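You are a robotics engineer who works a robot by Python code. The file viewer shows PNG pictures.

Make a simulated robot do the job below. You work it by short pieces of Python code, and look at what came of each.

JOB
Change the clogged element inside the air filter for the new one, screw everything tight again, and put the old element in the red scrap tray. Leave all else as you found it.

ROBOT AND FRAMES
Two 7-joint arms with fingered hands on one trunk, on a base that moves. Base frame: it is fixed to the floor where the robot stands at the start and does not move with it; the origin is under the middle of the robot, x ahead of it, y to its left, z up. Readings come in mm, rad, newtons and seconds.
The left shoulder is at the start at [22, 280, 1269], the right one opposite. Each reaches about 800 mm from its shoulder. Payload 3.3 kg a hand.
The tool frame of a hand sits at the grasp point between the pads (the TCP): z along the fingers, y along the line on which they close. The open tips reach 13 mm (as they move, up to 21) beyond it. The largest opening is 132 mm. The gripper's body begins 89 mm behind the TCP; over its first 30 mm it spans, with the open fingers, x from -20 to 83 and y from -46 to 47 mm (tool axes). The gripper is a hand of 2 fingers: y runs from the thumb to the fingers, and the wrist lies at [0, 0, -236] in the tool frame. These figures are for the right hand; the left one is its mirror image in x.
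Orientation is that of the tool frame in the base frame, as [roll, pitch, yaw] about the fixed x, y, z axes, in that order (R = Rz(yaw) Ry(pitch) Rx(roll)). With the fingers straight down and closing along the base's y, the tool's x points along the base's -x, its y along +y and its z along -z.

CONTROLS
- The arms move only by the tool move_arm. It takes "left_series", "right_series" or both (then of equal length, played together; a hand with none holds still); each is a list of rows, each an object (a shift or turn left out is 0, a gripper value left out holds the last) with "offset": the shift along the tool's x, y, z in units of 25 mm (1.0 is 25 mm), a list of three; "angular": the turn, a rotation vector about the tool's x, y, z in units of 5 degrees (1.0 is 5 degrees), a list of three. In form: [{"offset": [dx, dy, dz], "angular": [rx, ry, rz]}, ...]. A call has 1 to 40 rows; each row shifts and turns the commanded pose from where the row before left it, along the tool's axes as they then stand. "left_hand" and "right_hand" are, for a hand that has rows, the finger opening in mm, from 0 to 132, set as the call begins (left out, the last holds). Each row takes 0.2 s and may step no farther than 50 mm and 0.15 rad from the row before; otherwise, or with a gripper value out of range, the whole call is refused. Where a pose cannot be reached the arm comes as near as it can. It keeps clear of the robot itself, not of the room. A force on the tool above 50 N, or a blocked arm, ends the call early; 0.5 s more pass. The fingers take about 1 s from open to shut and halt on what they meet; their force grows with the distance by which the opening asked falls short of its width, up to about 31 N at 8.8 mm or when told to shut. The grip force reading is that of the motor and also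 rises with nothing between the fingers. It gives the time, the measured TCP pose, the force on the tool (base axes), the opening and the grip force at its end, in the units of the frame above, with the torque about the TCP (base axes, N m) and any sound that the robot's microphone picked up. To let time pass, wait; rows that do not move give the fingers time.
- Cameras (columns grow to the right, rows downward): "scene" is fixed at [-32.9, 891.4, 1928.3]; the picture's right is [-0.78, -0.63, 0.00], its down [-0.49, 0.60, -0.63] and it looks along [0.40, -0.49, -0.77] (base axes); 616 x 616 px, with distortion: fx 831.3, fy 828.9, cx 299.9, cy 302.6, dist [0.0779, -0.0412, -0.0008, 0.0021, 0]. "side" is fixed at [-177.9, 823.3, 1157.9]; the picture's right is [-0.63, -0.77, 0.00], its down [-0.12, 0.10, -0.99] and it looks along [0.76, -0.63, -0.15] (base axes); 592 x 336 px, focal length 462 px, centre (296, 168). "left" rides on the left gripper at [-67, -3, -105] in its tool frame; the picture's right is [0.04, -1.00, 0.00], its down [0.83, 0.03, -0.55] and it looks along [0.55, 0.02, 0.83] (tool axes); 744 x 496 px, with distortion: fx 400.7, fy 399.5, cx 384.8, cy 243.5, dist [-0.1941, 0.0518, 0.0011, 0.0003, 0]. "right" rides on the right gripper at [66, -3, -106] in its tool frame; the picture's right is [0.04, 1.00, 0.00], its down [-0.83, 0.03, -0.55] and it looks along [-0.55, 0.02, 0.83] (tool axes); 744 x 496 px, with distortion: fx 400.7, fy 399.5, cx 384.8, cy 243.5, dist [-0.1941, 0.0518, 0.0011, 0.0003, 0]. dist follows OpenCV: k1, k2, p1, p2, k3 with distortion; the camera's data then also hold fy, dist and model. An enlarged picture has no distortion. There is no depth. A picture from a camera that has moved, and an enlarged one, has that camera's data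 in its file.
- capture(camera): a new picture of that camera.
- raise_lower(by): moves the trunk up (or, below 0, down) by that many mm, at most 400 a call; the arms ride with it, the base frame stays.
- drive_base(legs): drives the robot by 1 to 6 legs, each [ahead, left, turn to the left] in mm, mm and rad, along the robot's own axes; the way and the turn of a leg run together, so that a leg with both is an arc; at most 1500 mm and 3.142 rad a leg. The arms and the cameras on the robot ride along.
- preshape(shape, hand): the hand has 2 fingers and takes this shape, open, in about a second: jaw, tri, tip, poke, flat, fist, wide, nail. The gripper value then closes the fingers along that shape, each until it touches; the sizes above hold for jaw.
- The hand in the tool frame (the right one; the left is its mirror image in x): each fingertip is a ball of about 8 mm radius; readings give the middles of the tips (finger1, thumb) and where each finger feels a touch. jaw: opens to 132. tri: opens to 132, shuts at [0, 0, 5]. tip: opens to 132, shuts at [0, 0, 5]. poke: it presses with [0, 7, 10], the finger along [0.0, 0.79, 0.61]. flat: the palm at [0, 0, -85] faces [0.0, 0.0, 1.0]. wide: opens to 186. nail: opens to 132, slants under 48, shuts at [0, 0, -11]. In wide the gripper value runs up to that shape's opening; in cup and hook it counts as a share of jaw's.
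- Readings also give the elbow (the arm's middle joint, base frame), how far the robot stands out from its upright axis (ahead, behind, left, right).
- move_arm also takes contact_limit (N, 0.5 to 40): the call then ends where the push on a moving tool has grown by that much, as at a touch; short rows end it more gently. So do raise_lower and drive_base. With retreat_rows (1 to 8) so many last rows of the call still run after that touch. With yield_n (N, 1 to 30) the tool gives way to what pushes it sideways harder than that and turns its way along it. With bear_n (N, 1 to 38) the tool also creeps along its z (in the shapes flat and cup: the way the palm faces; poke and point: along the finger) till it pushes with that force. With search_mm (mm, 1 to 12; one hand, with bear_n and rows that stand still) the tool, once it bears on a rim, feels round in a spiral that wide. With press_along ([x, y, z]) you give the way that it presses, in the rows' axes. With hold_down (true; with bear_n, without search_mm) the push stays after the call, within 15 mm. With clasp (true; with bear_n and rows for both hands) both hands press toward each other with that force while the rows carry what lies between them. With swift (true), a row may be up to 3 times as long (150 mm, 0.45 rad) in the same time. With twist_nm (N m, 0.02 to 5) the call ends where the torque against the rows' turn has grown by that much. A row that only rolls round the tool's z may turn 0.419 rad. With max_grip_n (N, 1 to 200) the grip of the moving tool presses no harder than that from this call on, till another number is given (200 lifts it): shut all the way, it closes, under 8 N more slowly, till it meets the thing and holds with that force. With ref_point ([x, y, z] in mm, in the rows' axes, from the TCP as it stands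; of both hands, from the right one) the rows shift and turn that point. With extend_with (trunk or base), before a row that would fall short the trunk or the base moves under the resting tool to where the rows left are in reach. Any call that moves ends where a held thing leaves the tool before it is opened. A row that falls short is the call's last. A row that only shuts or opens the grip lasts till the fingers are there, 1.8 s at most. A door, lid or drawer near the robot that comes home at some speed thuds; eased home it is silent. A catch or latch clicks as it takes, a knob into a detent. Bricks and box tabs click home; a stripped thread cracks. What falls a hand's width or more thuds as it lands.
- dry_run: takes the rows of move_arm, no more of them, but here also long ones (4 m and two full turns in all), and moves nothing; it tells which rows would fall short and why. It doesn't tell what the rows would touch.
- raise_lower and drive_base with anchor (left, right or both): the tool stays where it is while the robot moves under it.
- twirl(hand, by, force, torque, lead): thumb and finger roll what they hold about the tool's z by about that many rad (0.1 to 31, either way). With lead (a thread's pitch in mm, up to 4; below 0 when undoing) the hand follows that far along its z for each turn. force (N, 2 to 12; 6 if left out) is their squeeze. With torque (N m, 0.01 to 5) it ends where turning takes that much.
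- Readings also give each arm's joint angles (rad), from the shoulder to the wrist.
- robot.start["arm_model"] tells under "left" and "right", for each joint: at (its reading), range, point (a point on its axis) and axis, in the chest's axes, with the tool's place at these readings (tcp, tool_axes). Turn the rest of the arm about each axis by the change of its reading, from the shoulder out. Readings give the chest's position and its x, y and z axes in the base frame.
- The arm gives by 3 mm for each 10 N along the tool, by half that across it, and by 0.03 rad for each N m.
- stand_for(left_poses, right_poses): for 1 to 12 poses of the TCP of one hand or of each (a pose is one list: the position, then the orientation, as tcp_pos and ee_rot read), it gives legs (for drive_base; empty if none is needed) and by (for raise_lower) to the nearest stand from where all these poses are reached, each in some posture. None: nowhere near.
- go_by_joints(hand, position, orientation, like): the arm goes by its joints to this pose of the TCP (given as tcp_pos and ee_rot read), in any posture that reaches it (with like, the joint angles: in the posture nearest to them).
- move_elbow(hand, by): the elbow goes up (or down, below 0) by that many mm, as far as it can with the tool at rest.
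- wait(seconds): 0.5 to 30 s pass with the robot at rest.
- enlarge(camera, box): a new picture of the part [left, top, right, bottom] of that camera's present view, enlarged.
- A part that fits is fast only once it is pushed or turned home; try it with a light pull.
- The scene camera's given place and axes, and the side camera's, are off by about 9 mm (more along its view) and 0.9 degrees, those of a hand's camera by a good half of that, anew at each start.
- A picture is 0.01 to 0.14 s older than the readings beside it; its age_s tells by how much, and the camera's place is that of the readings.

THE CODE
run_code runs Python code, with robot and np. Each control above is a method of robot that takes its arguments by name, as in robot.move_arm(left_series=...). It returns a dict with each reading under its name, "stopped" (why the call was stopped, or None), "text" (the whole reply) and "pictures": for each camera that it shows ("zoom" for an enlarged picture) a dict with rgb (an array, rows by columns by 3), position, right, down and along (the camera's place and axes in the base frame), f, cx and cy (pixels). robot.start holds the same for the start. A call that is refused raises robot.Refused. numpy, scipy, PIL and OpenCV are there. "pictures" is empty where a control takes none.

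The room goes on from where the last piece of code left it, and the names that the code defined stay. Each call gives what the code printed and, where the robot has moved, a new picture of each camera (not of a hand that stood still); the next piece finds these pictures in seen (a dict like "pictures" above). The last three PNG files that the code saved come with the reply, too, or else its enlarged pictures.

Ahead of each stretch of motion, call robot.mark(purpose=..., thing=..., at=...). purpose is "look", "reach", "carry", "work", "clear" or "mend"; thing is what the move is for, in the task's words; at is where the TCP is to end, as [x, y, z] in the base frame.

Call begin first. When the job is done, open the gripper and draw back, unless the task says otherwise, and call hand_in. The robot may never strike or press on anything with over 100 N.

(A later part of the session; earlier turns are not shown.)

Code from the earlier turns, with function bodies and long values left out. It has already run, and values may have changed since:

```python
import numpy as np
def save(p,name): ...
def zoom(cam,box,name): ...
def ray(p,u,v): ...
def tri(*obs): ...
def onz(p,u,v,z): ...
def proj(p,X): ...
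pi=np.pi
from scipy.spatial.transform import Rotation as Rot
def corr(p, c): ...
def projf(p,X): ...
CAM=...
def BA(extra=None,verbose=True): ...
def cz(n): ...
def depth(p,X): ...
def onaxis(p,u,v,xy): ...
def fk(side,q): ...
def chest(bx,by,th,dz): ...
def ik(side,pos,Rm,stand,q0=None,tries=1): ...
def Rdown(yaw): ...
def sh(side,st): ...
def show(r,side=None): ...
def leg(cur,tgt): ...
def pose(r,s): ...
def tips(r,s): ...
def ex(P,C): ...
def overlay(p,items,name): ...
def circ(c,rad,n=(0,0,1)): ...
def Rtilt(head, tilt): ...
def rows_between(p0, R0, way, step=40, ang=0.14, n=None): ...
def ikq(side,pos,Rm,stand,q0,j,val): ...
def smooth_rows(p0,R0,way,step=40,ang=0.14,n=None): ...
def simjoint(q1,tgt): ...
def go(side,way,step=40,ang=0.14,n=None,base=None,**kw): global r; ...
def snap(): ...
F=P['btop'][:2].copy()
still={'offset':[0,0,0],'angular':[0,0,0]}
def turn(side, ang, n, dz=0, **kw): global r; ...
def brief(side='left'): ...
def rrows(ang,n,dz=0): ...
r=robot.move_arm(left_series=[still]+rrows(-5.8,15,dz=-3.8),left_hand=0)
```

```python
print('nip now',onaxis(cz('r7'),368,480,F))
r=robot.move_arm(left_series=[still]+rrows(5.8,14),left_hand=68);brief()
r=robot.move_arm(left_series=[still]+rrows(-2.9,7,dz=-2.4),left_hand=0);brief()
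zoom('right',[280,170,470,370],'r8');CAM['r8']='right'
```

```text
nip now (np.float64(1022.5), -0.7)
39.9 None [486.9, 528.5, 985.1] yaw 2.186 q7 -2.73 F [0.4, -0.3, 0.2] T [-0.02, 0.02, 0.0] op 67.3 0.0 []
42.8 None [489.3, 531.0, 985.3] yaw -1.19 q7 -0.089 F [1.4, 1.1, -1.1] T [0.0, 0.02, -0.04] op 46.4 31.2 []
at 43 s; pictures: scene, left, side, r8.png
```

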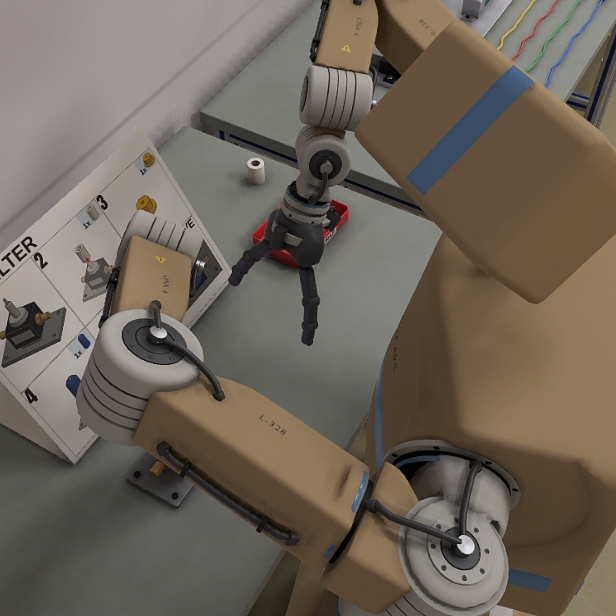

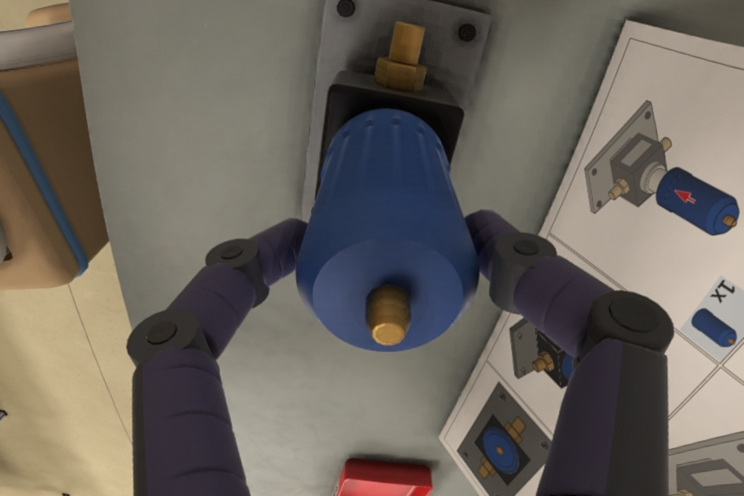

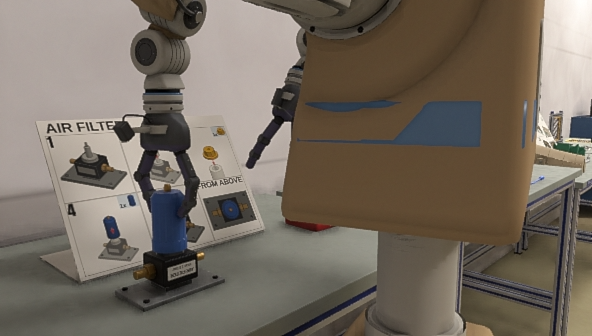

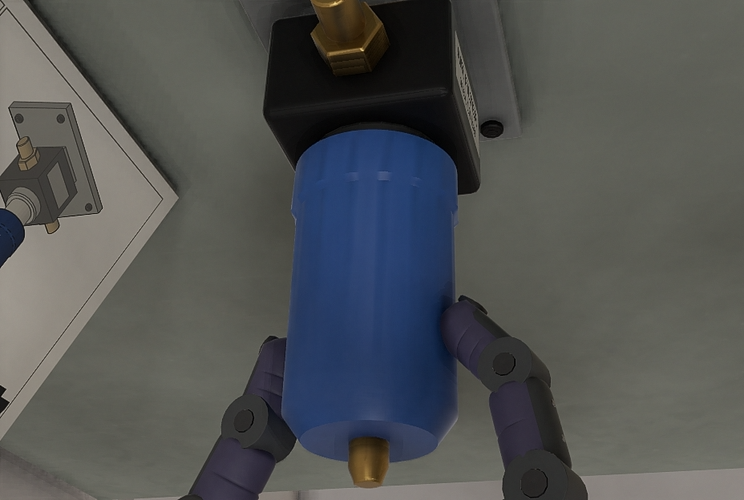

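```python
TB=snap()
r=robot.move_arm(left_series=rrows(0,4,dz=-10),contact_limit=5);brief()
```

```text
43.8 stopped in row 3 (left hand): the force on the tool changed by as much as was asked; the commanded pose now lies on the row's line, as far along as the tool got [489.2, 531.0, 985.3] yaw -1.192 q7 -0.091 F [2.9, 1.0, -0.6] T [0.0, 0.03, 0.01] op 46.4 30.6 []
at 44 s; pictures: scene, side
```

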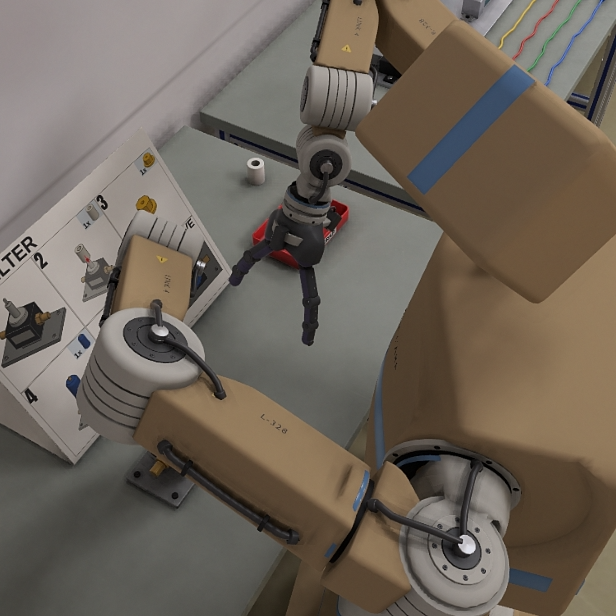

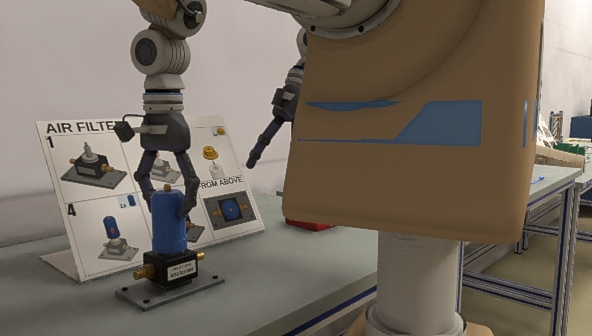

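```python
turn('left',-2.9,8,dz=-3.4);brief()
zoom('right',[280,170,470,370],'r9');CAM['r9']='right'
```

```text
45.8 None [487.7, 529.3, 987.2] yaw 1.704 q7 2.8 F [-2.1, 0.5, -8.5] T [0.0, 0.01, -0.09] op 46.1 31.3 []
at 46 s; pictures: scene, left, side, r9.png
```

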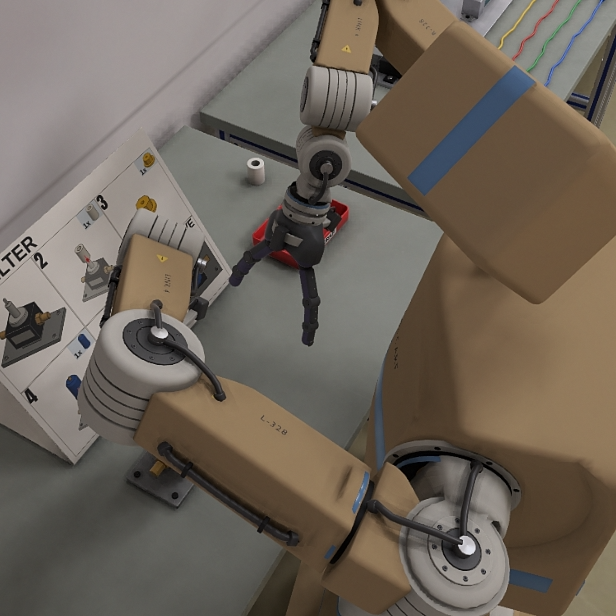

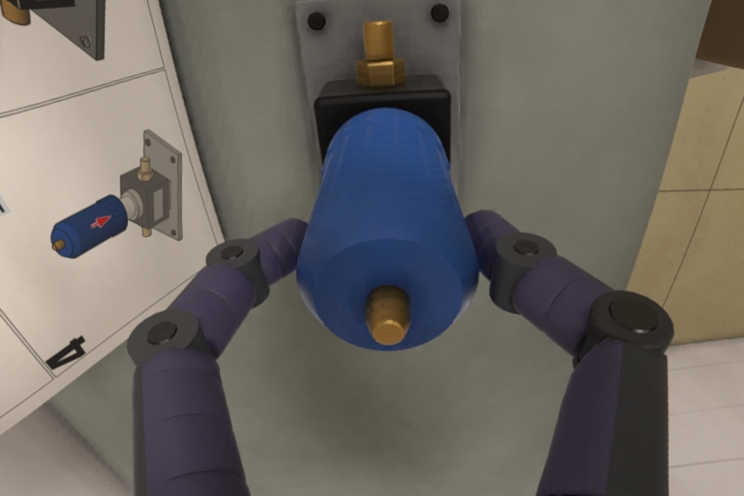

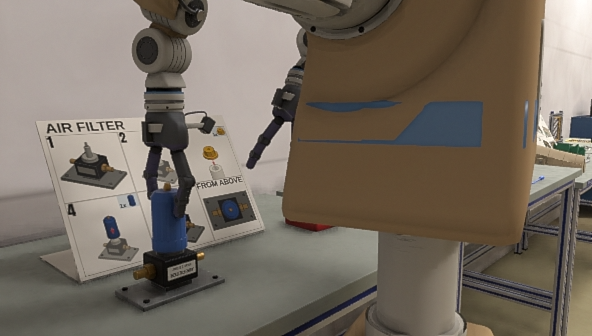

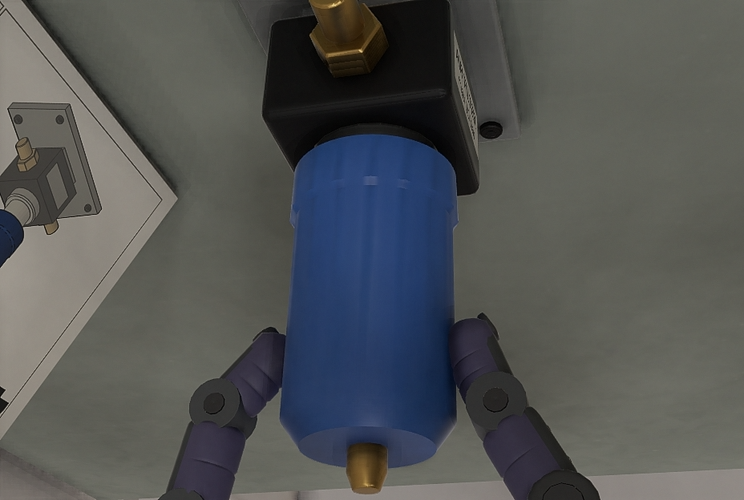

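```python
r=robot.move_arm(left_series=[still]+rrows(5.8,14,dz=1.5),left_hand=68);brief()
r=robot.move_arm(left_series=[still]+rrows(-2.9,7,dz=-4.4),left_hand=0);brief()
zoom('right',[280,170,470,400],'r10');CAM['r10']='right'
```

```text
50.9 None [487.8, 529.0, 987.5] yaw 2.182 q7 -2.768 F [0.0, -0.1, -0.2] T [0.0, 0.0, 0.01] op 67.6 0.0 []
53.6 None [488.0, 529.0, 993.6] yaw -1.193 q7 -0.079 F [0.9, -0.7, -1.2] T [0.03, -0.04, 0.03] op 45.8 30.8 []
at 54 s; pictures: scene, left, side, r10.png
```

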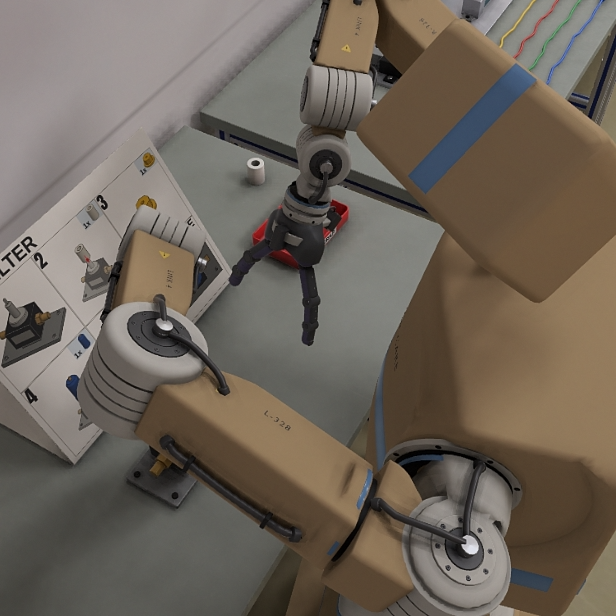

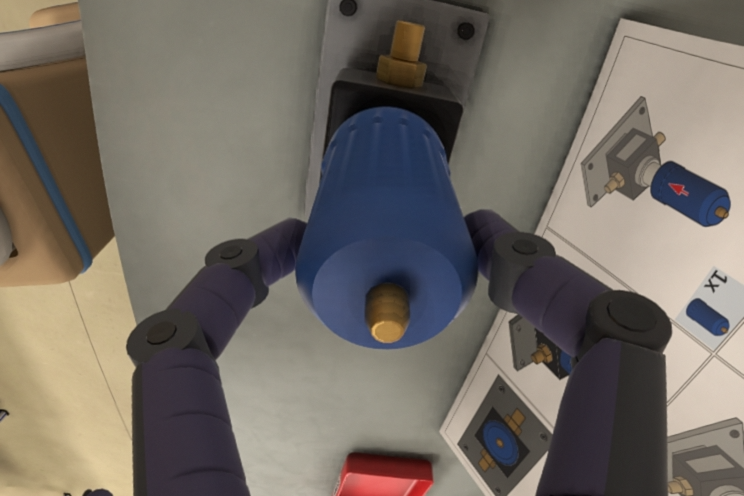

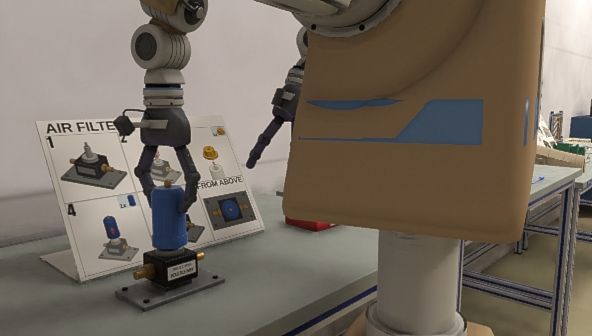

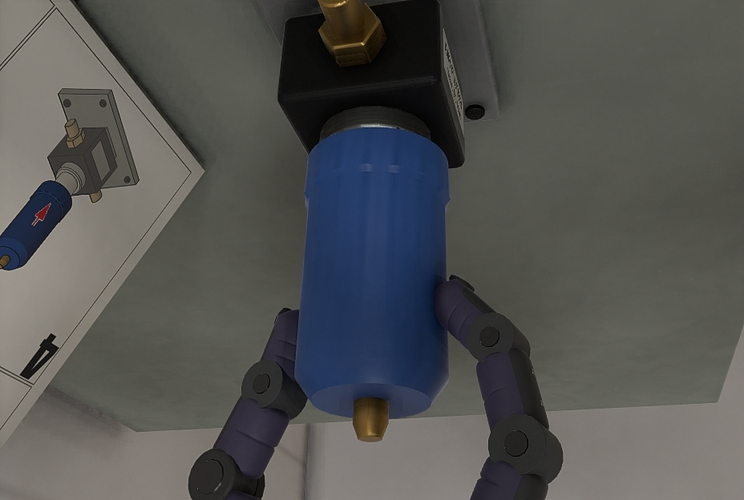

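```python
TBoff=snap();print(r['left_fingertips'],r['left_touch'],r['left_ee_rot'])
zoom('left',[180,0,600,380],'l10');CAM['l10']='left'
B=np.array([438.,680.])
robot.mark(purpose='carry',thing='air filter bowl (set aside)',at=[438,680,917])
p,Rm=pose(r,'left');YB=r['left_ee_rot'][2];RB=Rdown(YB)
d=(B-F)/np.linalg.norm(B-F)
way=[([*p[:2],1010],RB),([*p[:2],1068],RB),([*(F+15*d),1080],RB),([*(F+70*d),1075],RB),([*(F+125*d),1040],RB),([*(B-5*d),990],RB),([*B,950],RB),([*B,930],RB)]
rows=rows_between(p,Rm,way,n=[1,3,1,2,2,2,2,1]);print(robot.dry_run(left_series=rows)['text'])
r=robot.move_arm(left_series=rows);brief()
```

```text
[[-0.3, 31.0, 4.6], [0.3, -29.8, 3.3]] [[-0.4, 27.6, 4.4], [0.2, -24.8, 4.2]] [3.14, 0.0, -1.193]
every row is in reach
left fingertips at the last pose, as now bent (base frame): [[410.0, 669.0, 924.0], [467.0, 692.0, 925.0]]
57.5 None [439.2, 681.4, 928.9] yaw -1.198 q7 -0.267 F [-0.7, -0.1, -1.4] T [-0.03, 0.0, 0.02] op 45.8 31.3 []
at 58 s; pictures: scene, left, side, l10.png
```

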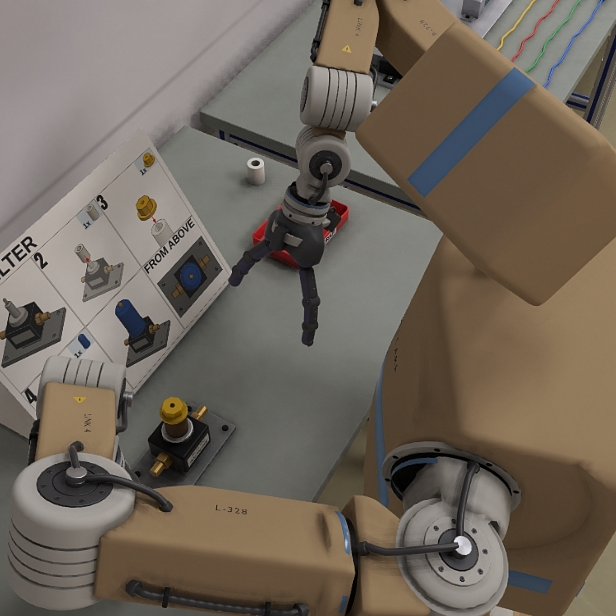

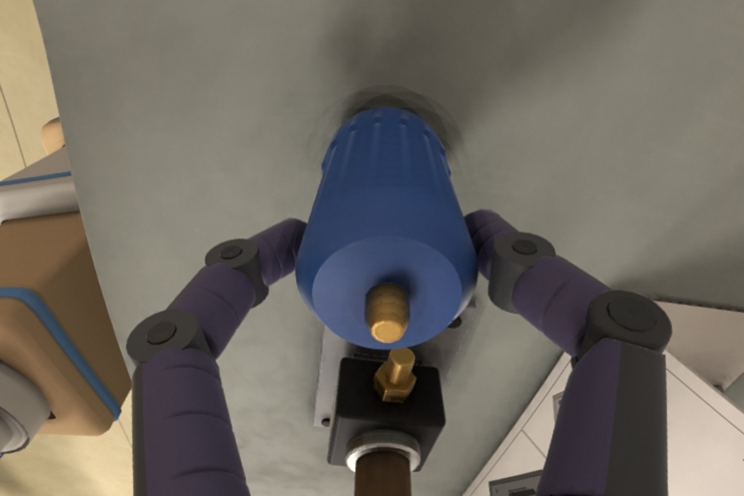

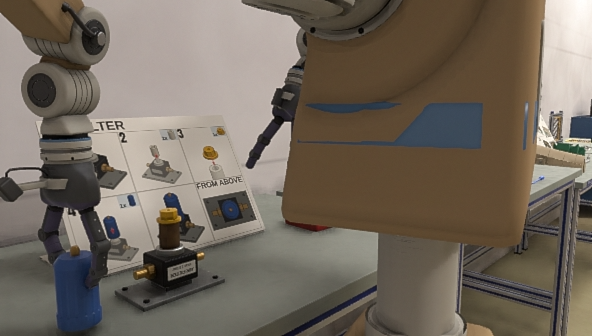

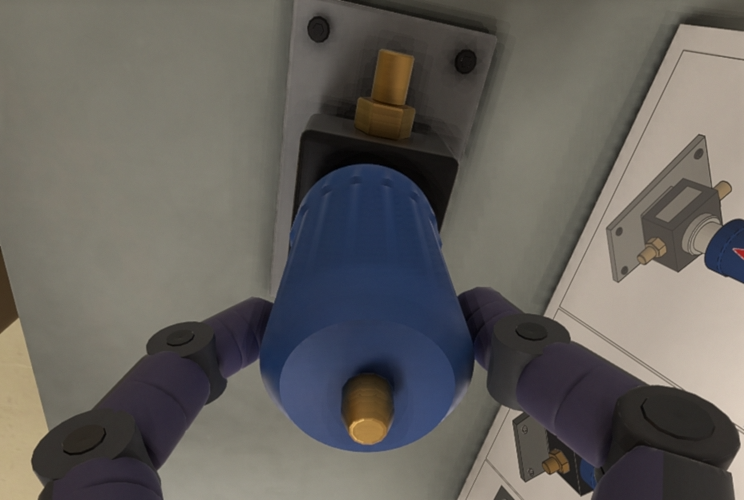

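```python
r=robot.move_arm(left_series=rrows(0,6,dz=18),contact_limit=3);brief()
TBset=snap()
zoom('right',[310,180,440,320],'r11');CAM['r11']='right'
zoom('side',[120,195,220,265],'s11');CAM['s11']='side'
zoom('scene',[140,385,215,460],'c11');CAM['c11']='scene'
```

```text
59.2 stopped in row 6 (left hand): the force on the tool changed by as much as was asked; the commanded pose now lies on the row's line, as far along as the tool got [440.3, 681.5, 917.4] yaw -1.198 q7 -0.276 F [0.1, -0.1, -0.1] T [0.02, 0.0, -0.03] op 45.7 30.9 []
at 59 s; pictures: scene, left, side, r11.png, s11.png, c11.png
```

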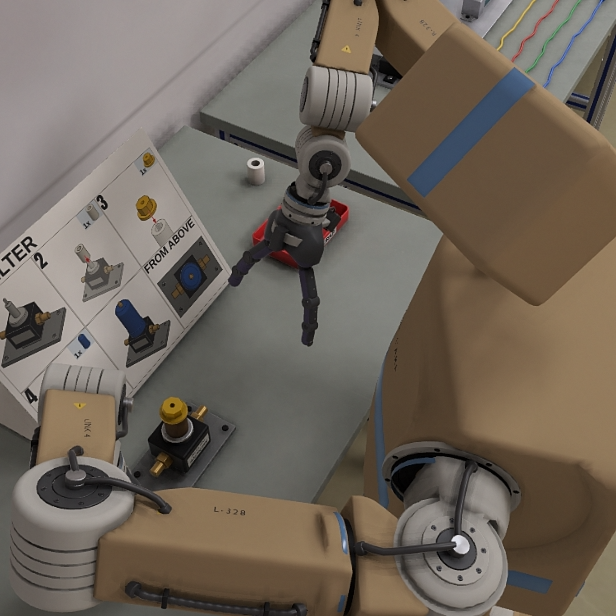

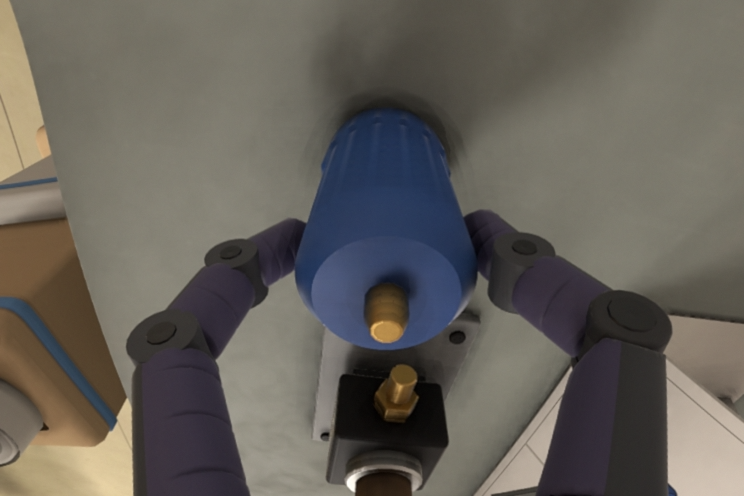

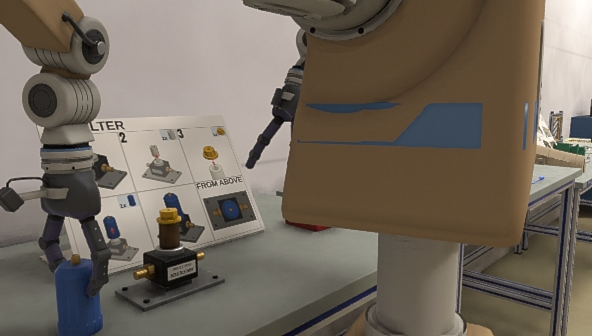

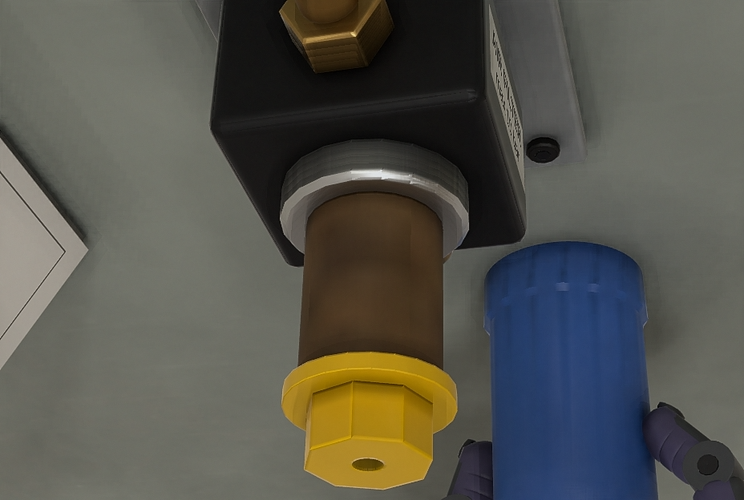

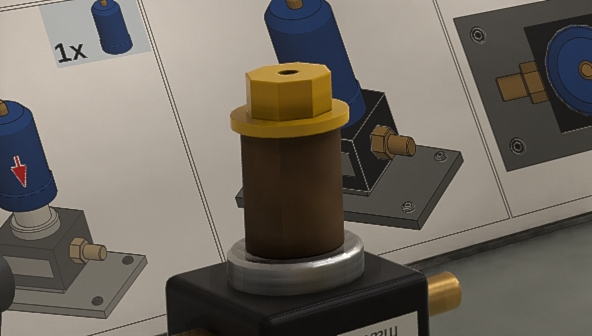

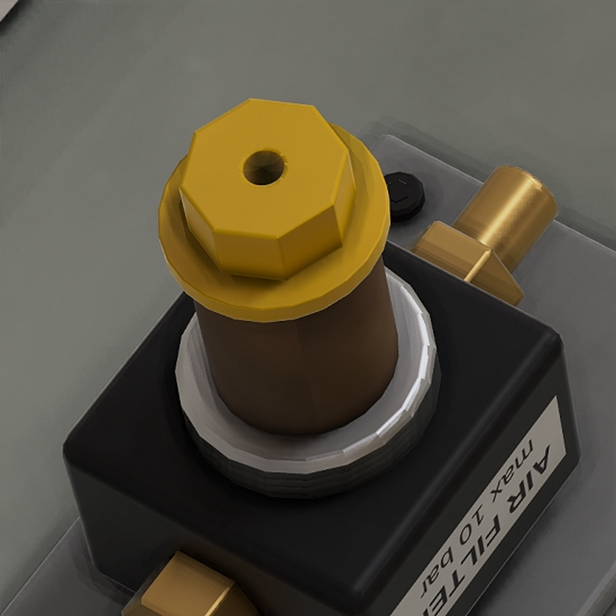

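```python
print(tri((cz('r11'),367,464),(cz('s11'),288,72),(cz('c11'),264,167)))
N=tri((cz('r11'),367,464),(cz('s11'),288,72),(cz('c11'),264,167))[0]
cs=[onz(cz('c11'),*uv,N[2]) for uv in [(252,98),(315,106),(349,150),(334,205),(277,239),(216,231),(180,189),(195,132)]]
c0=np.mean(cs,0);print(c0,[(round(np.linalg.norm(c-c0),1),round(np.degrees(np.arctan2(*(c-c0)[[1,0]]))%45,1)) for c in cs])
s=cz('s11')
for uv in [(246,77),(331,69),(247,113),(230,117),(349,108),(230,127),(349,119),(241,134),(341,126),(245,250),(345,243),(227,258),(364,247),(228,281)]:print(uv,onaxis(s,*uv,F))
for nm in ('r11','s11','c11'):
    overlay(cz(nm),[(circ([*F,z],rr),'red') for z,rr in ((N[2],14),(N[2],3),(N[2]-12,19),(N[2]-15,19),(924,16),(924,22),(914,22))],'ov'+nm)
```

```text
(array([487. , 530.1, 982.5]), [0.8, 0.8, 0.3])
[486.675  529.9125 982.5   ] [(np.float64(14.1), np.float64(7.8)), (np.float64(14.1), np.float64(8.3)), (np.float64(13.9), np.float64(8.6)), (np.float64(13.9), np.float64(8.3)), (np.float64(13.9), np.float64(7.3)), (np.float64(13.8), np.float64(9.1)), (np.float64(14.0), np.float64(10.1)), (np.float64(14.1), np.float64(8.5))]
(246, 77) (np.float64(980.8), -13.5)
(331, 69) (np.float64(981.7), 13.5)
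(247, 113) (np.float64(968.7), -13.7)
(230, 117) (np.float64(967.8), -19.1)
(349, 108) (np.float64(968.1), 18.8)
(230, 127) (np.float64(964.5), -19.2)
(349, 119) (np.float64(964.3), 18.7)
(241, 134) (np.float64(961.8), -15.9)
(341, 126) (np.float64(962.1), 16.0)
(245, 250) (np.float64(922.3), -16.3)
(345, 243) (np.float64(921.8), 15.8)
(227, 258) (np.float64(920.2), -22.1)
(364, 247) (np.float64(920.0), 21.9)
(228, 281) (np.float64(912.3), -22.2)
at 59 s; pictures: ovr11.png, ovs11.png, ovc11.png
```

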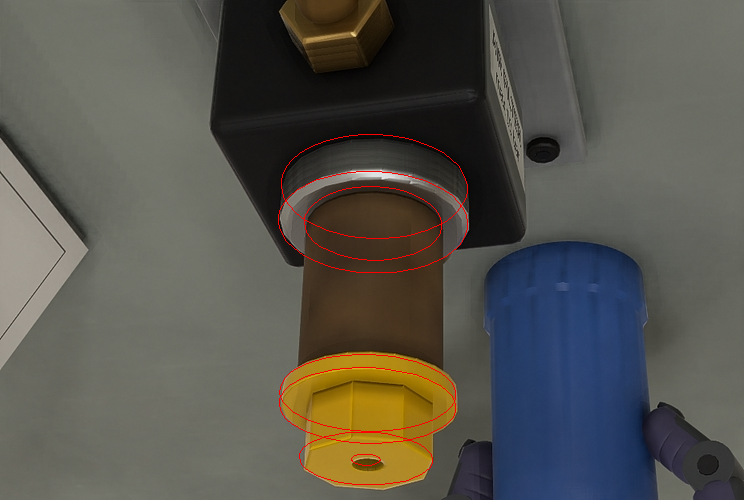

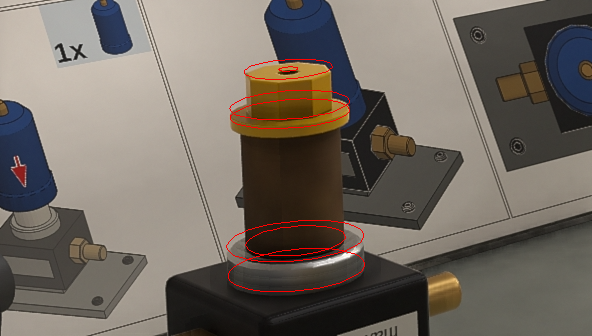

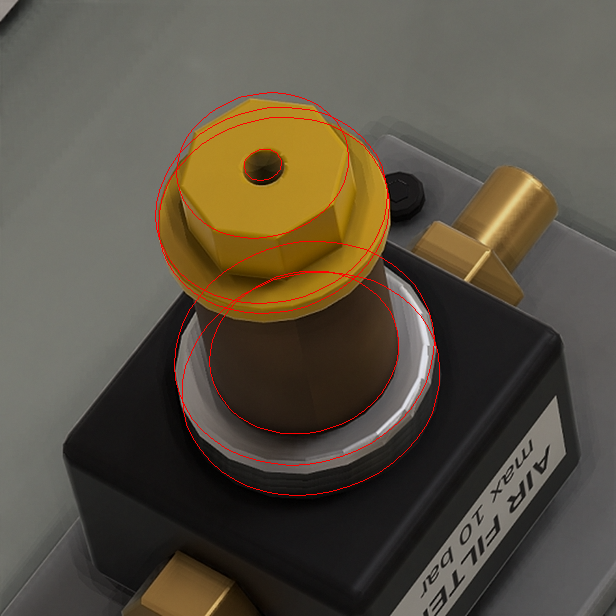

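```python
def path_rows(p0,R0,pts,yaw_total,w=None):
    # vertical tool: one row per point, rolling about the tool's z by yaw_total (base sense) shared by weights
    n=len(pts);w=np.ones(n) if w is None else np.array(w,float);w=w/w.sum()
    rows=[];p=np.array(p0,float);Rc=R0
    for X,wi in zip(pts,w):
        a=-yaw_total*wi
        rows.append({'offset':list(map(float,Rc.T@(np.array(X)-p)/25)),'angular':[0,0,float(np.degrees(a)/5)]})
        Rc=Rc@Rot.from_rotvec([0,0,a]).as_matrix();p=np.array(X,float)
    return rows
F=np.array([487.7,529.6])
p,Rm=pose(r,'left');Bset=p.copy();d=(F-p[:2])
YN=pi-np.radians(59)
dy=YN-2*pi-r['left_ee_rot'][2];print(dy)
pts=[[*p[:2],935],[*p[:2],960],[*p[:2],985],[*(p[:2]+.08*d),1005],[*(p[:2]+.25*d),1018],[*(p[:2]+.45*d),1024],[*(p[:2]+.65*d),1025],[*(p[:2]+.83*d),1023],[*(p[:2]+.95*d),1019],[*F,1012]]
robot.mark(purpose='clear',thing='air filter bowl',at=[float(p[0]),float(p[1]),985])
rows=path_rows(p,Rdown(r['left_ee_rot'][2]),pts,dy,w=[.4,.8,1,1,1,1,1,1,1,.8])
r=robot.move_arm(left_series=[still],left_hand=68);brief()
robot.mark(purpose='reach',thing='nut on the old element',at=[float(F[0]),float(F[1]),982])
r=robot.move_arm(left_series=rows);brief();print(r['left_ee_rot'],r['left_fingertips'])
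T12=snap();zoom('left',[230,80,530,280],'l12');CAM['l12']='left'
```

```text
-2.9733369122664475
60.4 None [440.1, 681.4, 917.6] yaw -1.198 q7 -0.276 F [-0.4, -0.5, -0.3] T [0.0, 0.0, 0.01] op 68.4 0.0 []
Traceback (most recent call last):
  File "code44", line 20, in <module>
    r=robot.move_arm(left_series=rows);brief();print(r['left_ee_rot'],r['left_fingertips'])
Refused: row 2 steps farther than a row can; nothing moved
at 60 s; pictures: scene, left, side
```

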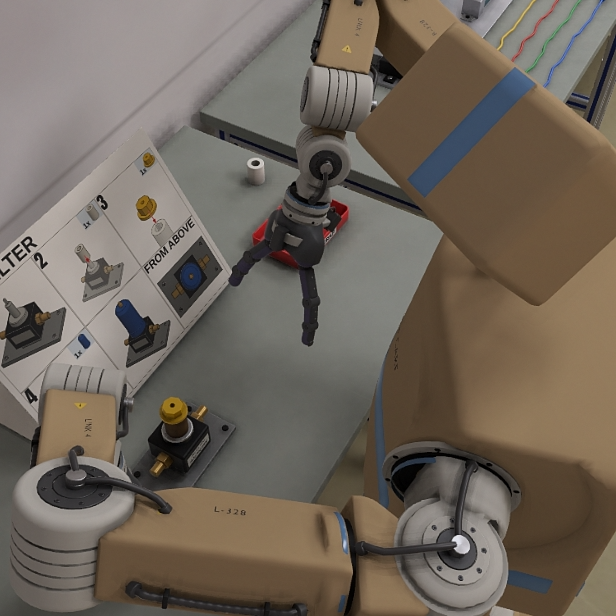

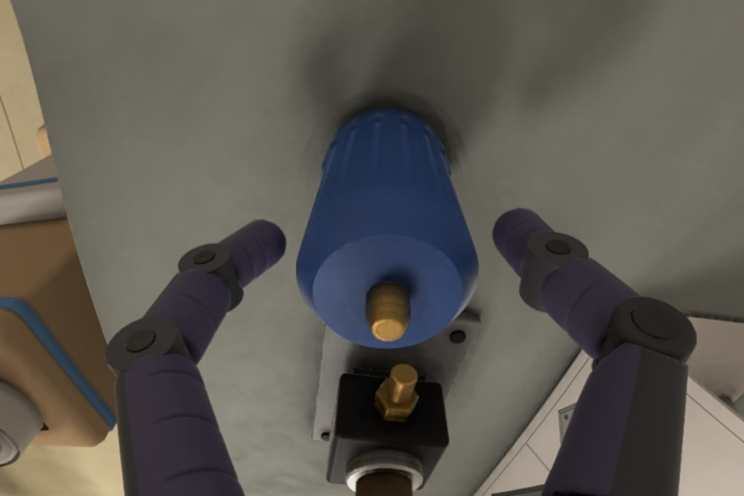

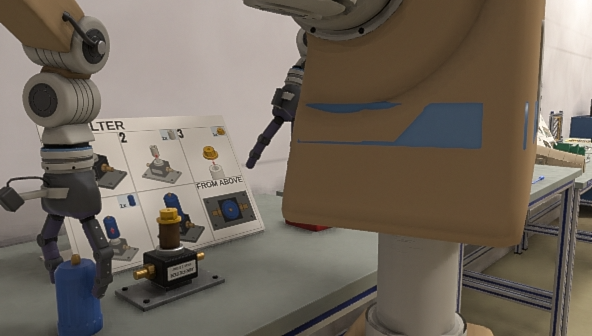

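```python
from scipy.interpolate import PchipInterpolator
def resample(p0,pts,n):
    A=np.array([p0]+[list(x) for x in pts],float);t=np.arange(len(A))
    return PchipInterpolator(t,A)(np.linspace(0,len(A)-1,n+1)[1:])
TBrel=snap();zoom('left',[180,0,600,380],'lrel');CAM['lrel']='left'
rows=path_rows(p,Rdown(r['left_ee_rot'][2]),resample(p,pts,20),dy)
r=robot.move_arm(left_series=rows);brief();print(r['left_ee_rot'],r['left_fingertips'])
T12=snap();zoom('left',[230,80,530,280],'l12');CAM['l12']='left'
```

```text
65.4 None [484.9, 528.6, 1011.3] yaw 2.116 q7 -2.775 F [-0.2, 0.3, -0.6] T [-0.04, -0.03, 0.0] op 68.4 0.1 []
[-3.139, 0.0, 2.116] [[-0.3, 42.5, 4.1], [0.6, -43.0, 3.8]]
at 65 s; pictures: scene, left, side, lrel.png, l12.png
```

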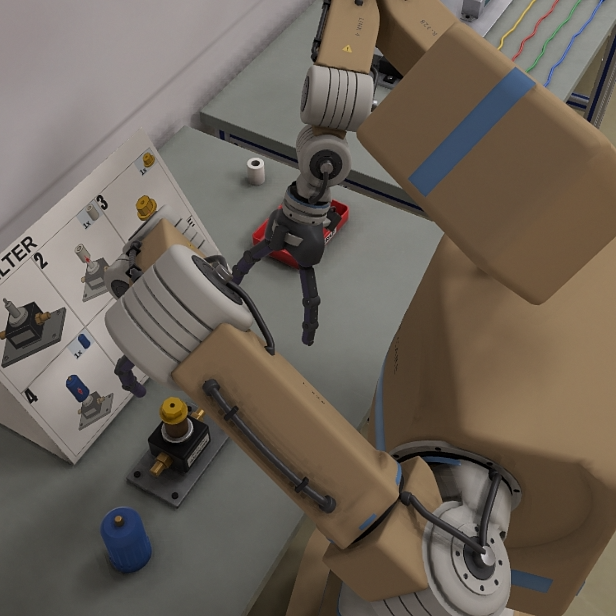

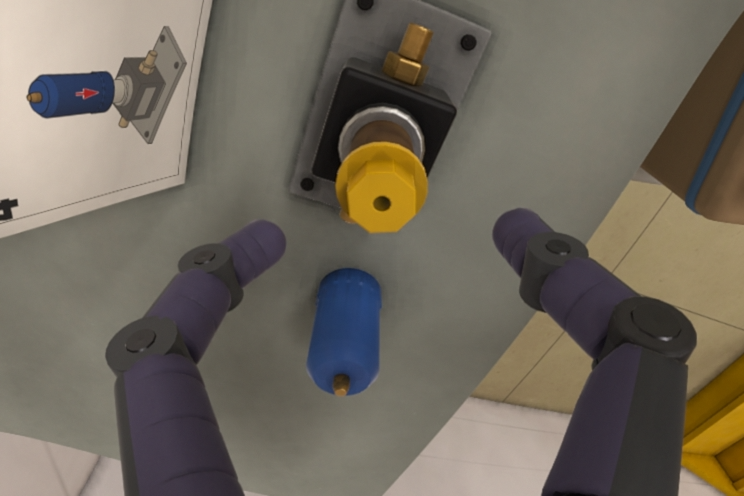

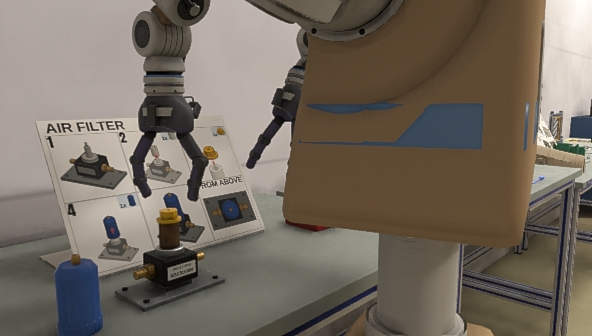

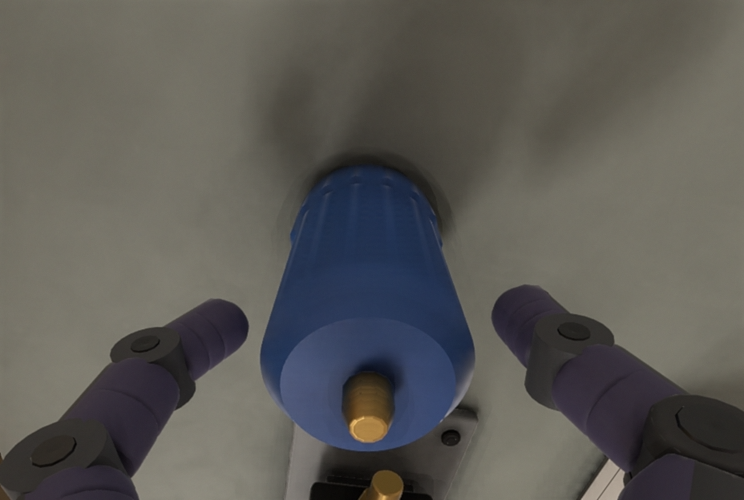

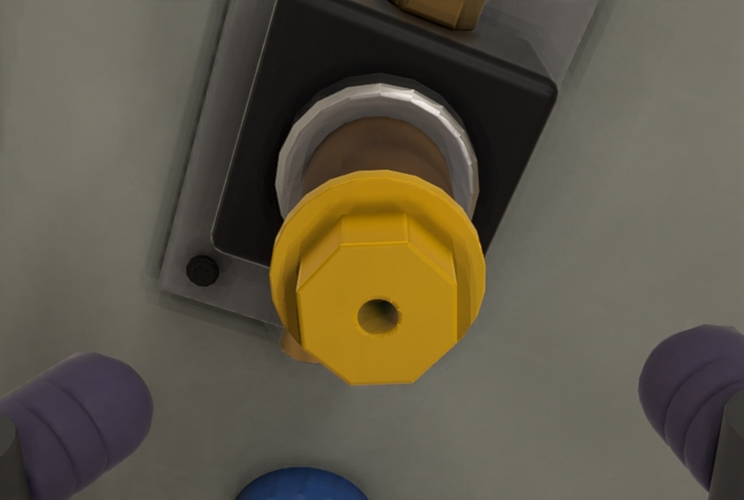

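```python
print([onz(cz('l12'),378,316,z) for z in (981.5,982.5,983.5)])
print(tri((cz('l12'),378,316),(cz('r11'),367,464),(cz('s11'),288,72),(cz('c11'),264,167)))
cs=[onz(cz('l12'),*uv,982.5) for uv in [(341,246),(408,242),(456,282),(457,341),(413,382),(349,385),(303,347),(298,289)]]
c0=np.mean(cs,0);print(c0,[(round(np.linalg.norm(c-c0),1),round(np.degrees(np.arctan2(*(c-c0)[[1,0]]))%45,1)) for c in cs])
go('left',[([*F,982],Rdown(YN))],step=10,left_hand=42);brief();print(r['left_fingertips'])
zoom('right',[310,220,440,350],'r13');CAM['r13']='right'
```

```text
[array([488.1, 529. , 981.5]), array([488.4, 528.5, 982.5]), array([488.6, 528.1, 983.5])]
(array([487.5, 529.6, 982.1]), [1.0, 1.3, 0.6, 0.3])
[488.325 528.55  982.5  ] [(np.float64(13.7), np.float64(8.4)), (np.float64(13.9), np.float64(8.6)), (np.float64(14.0), np.float64(10.0)), (np.float64(13.9), np.float64(8.9)), (np.float64(14.1), np.float64(8.6)), (np.float64(14.3), np.float64(7.7)), (np.float64(13.9), np.float64(8.4)), (np.float64(13.8), np.float64(7.7))]
66.4 None [488.3, 529.2, 979.7] yaw 2.107 q7 -2.782 F [0.6, -0.1, 0.2] T [0.01, 0.0, 0.01] op 36.5 0.1 []
[[0.5, 22.2, 4.3], [0.3, -24.3, 2.4]]
at 66 s; pictures: scene, left, side, r13.png
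```

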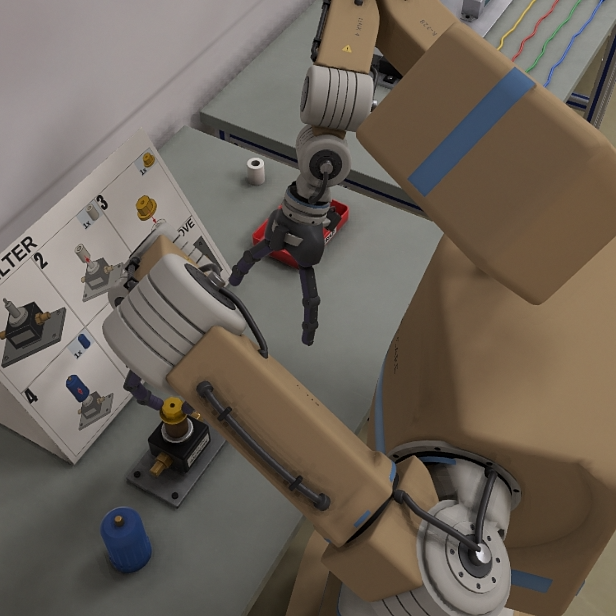

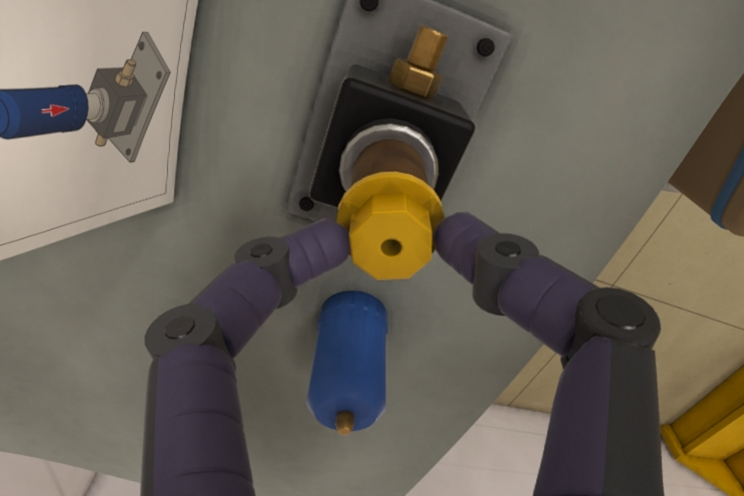

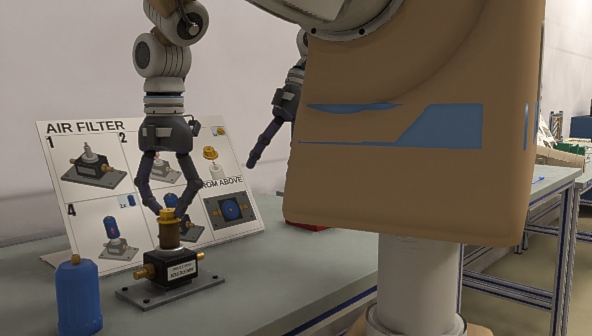

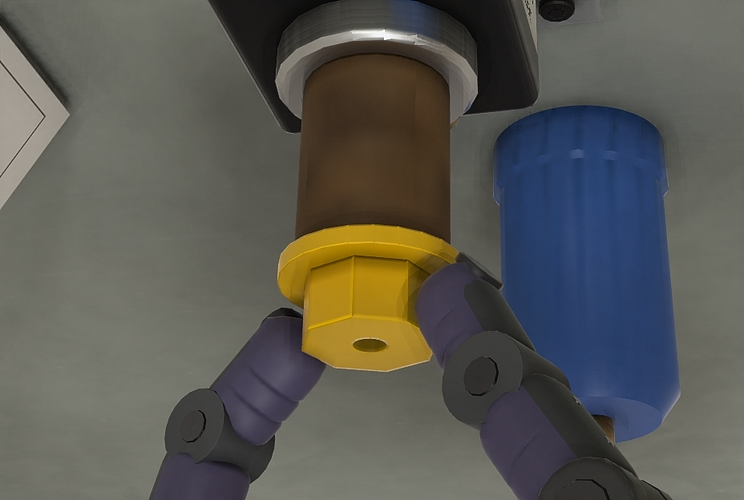

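```python
r=robot.move_arm(left_series=rrows(0,1,dz=-1.5)+[still]*2,left_hand=0);brief();print(r['left_fingertips'],r['left_touch'])
TN0=snap()
robot.mark(purpose='work',thing='nut (unscrew)',at=[float(F[0]),float(F[1]),988])
for a,n in [(-.1,2),(-.15,2)]:
    turn('left',a,n);brief()
zoom('left',[290,140,490,300],'l14');CAM['l14']='left'
```

```text
67.5 None [490.5, 529.0, 983.5] yaw 2.107 q7 -2.784 F [-0.2, -0.2, -0.6] T [0.0, -0.01, 0.02] op 20.1 30.8 []
[[0.2, 17.8, 4.9], [-0.1, -21.3, 4.1]] [[0.1, 11.4, 4.9], [-0.6, -13.8, 5.1]]
68.9 None [488.5, 529.3, 983.5] yaw 2.208 q7 -2.697 F [-1.7, 1.8, -2.4] T [0.0, -0.03, -0.01] op 20.6 31.1 []
69.6 None [488.6, 529.5, 983.6] yaw 2.362 q7 -2.566 F [-1.2, 0.5, -3.9] T [0.03, -0.01, -0.05] op 20.6 31.0 []
at 70 s; pictures: scene, left, side, l14.png
```

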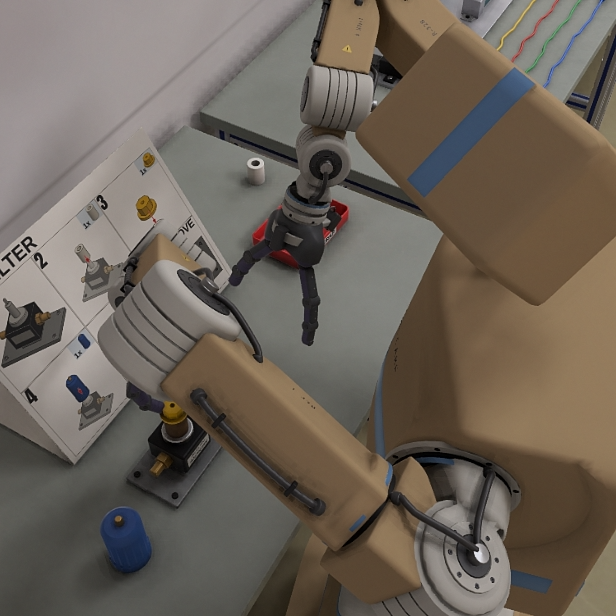

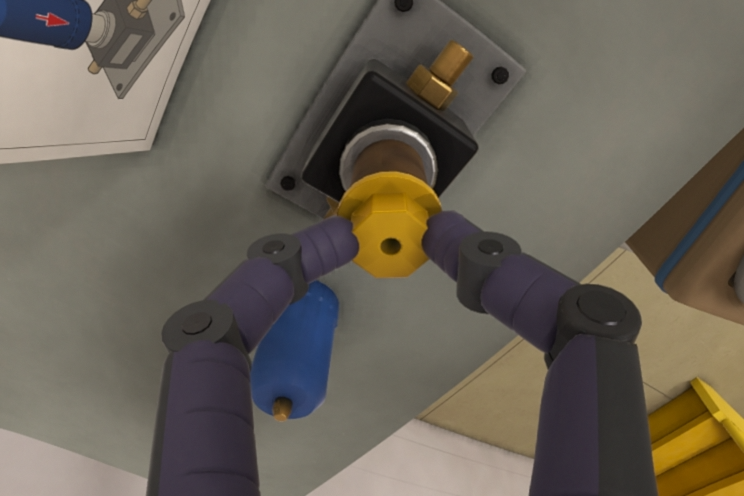

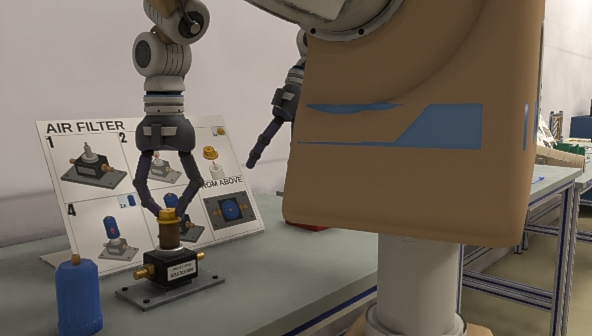

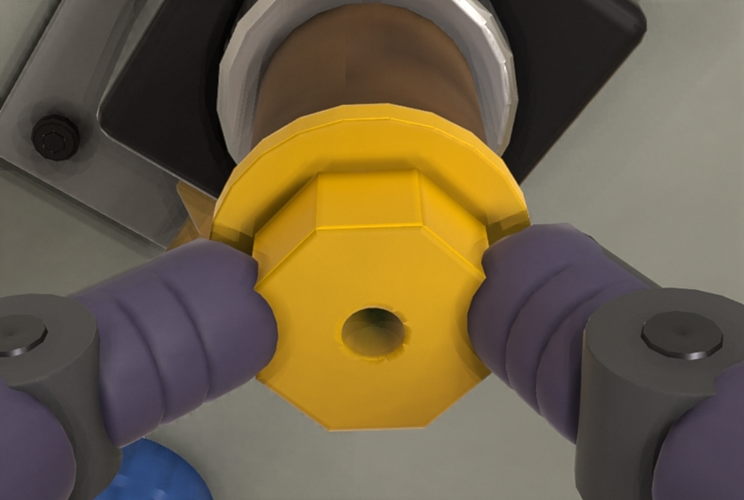

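```python
turn('left',-(5.498-.25),13,dz=0);brief();print(r['left_fingertips'],r['left_touch'])
zoom('right',[310,220,440,350],'r15');CAM['r15']='right'
zoom('left',[290,140,490,300],'l15');CAM['l15']='left'
```

```text
72.5 None [488.7, 528.4, 984.0] yaw 1.321 q7 2.412 F [-5.2, -0.4, 0.3] T [-0.02, 0.01, -0.02] op 20.5 30.7 []
[[0.2, 17.8, 4.9], [1.0, -17.7, 4.5]] [[0.0, 12.1, 5.8], [0.2, -12.9, 3.9]]
at 73 s; pictures: scene, left, side, r15.png, l15.png
```

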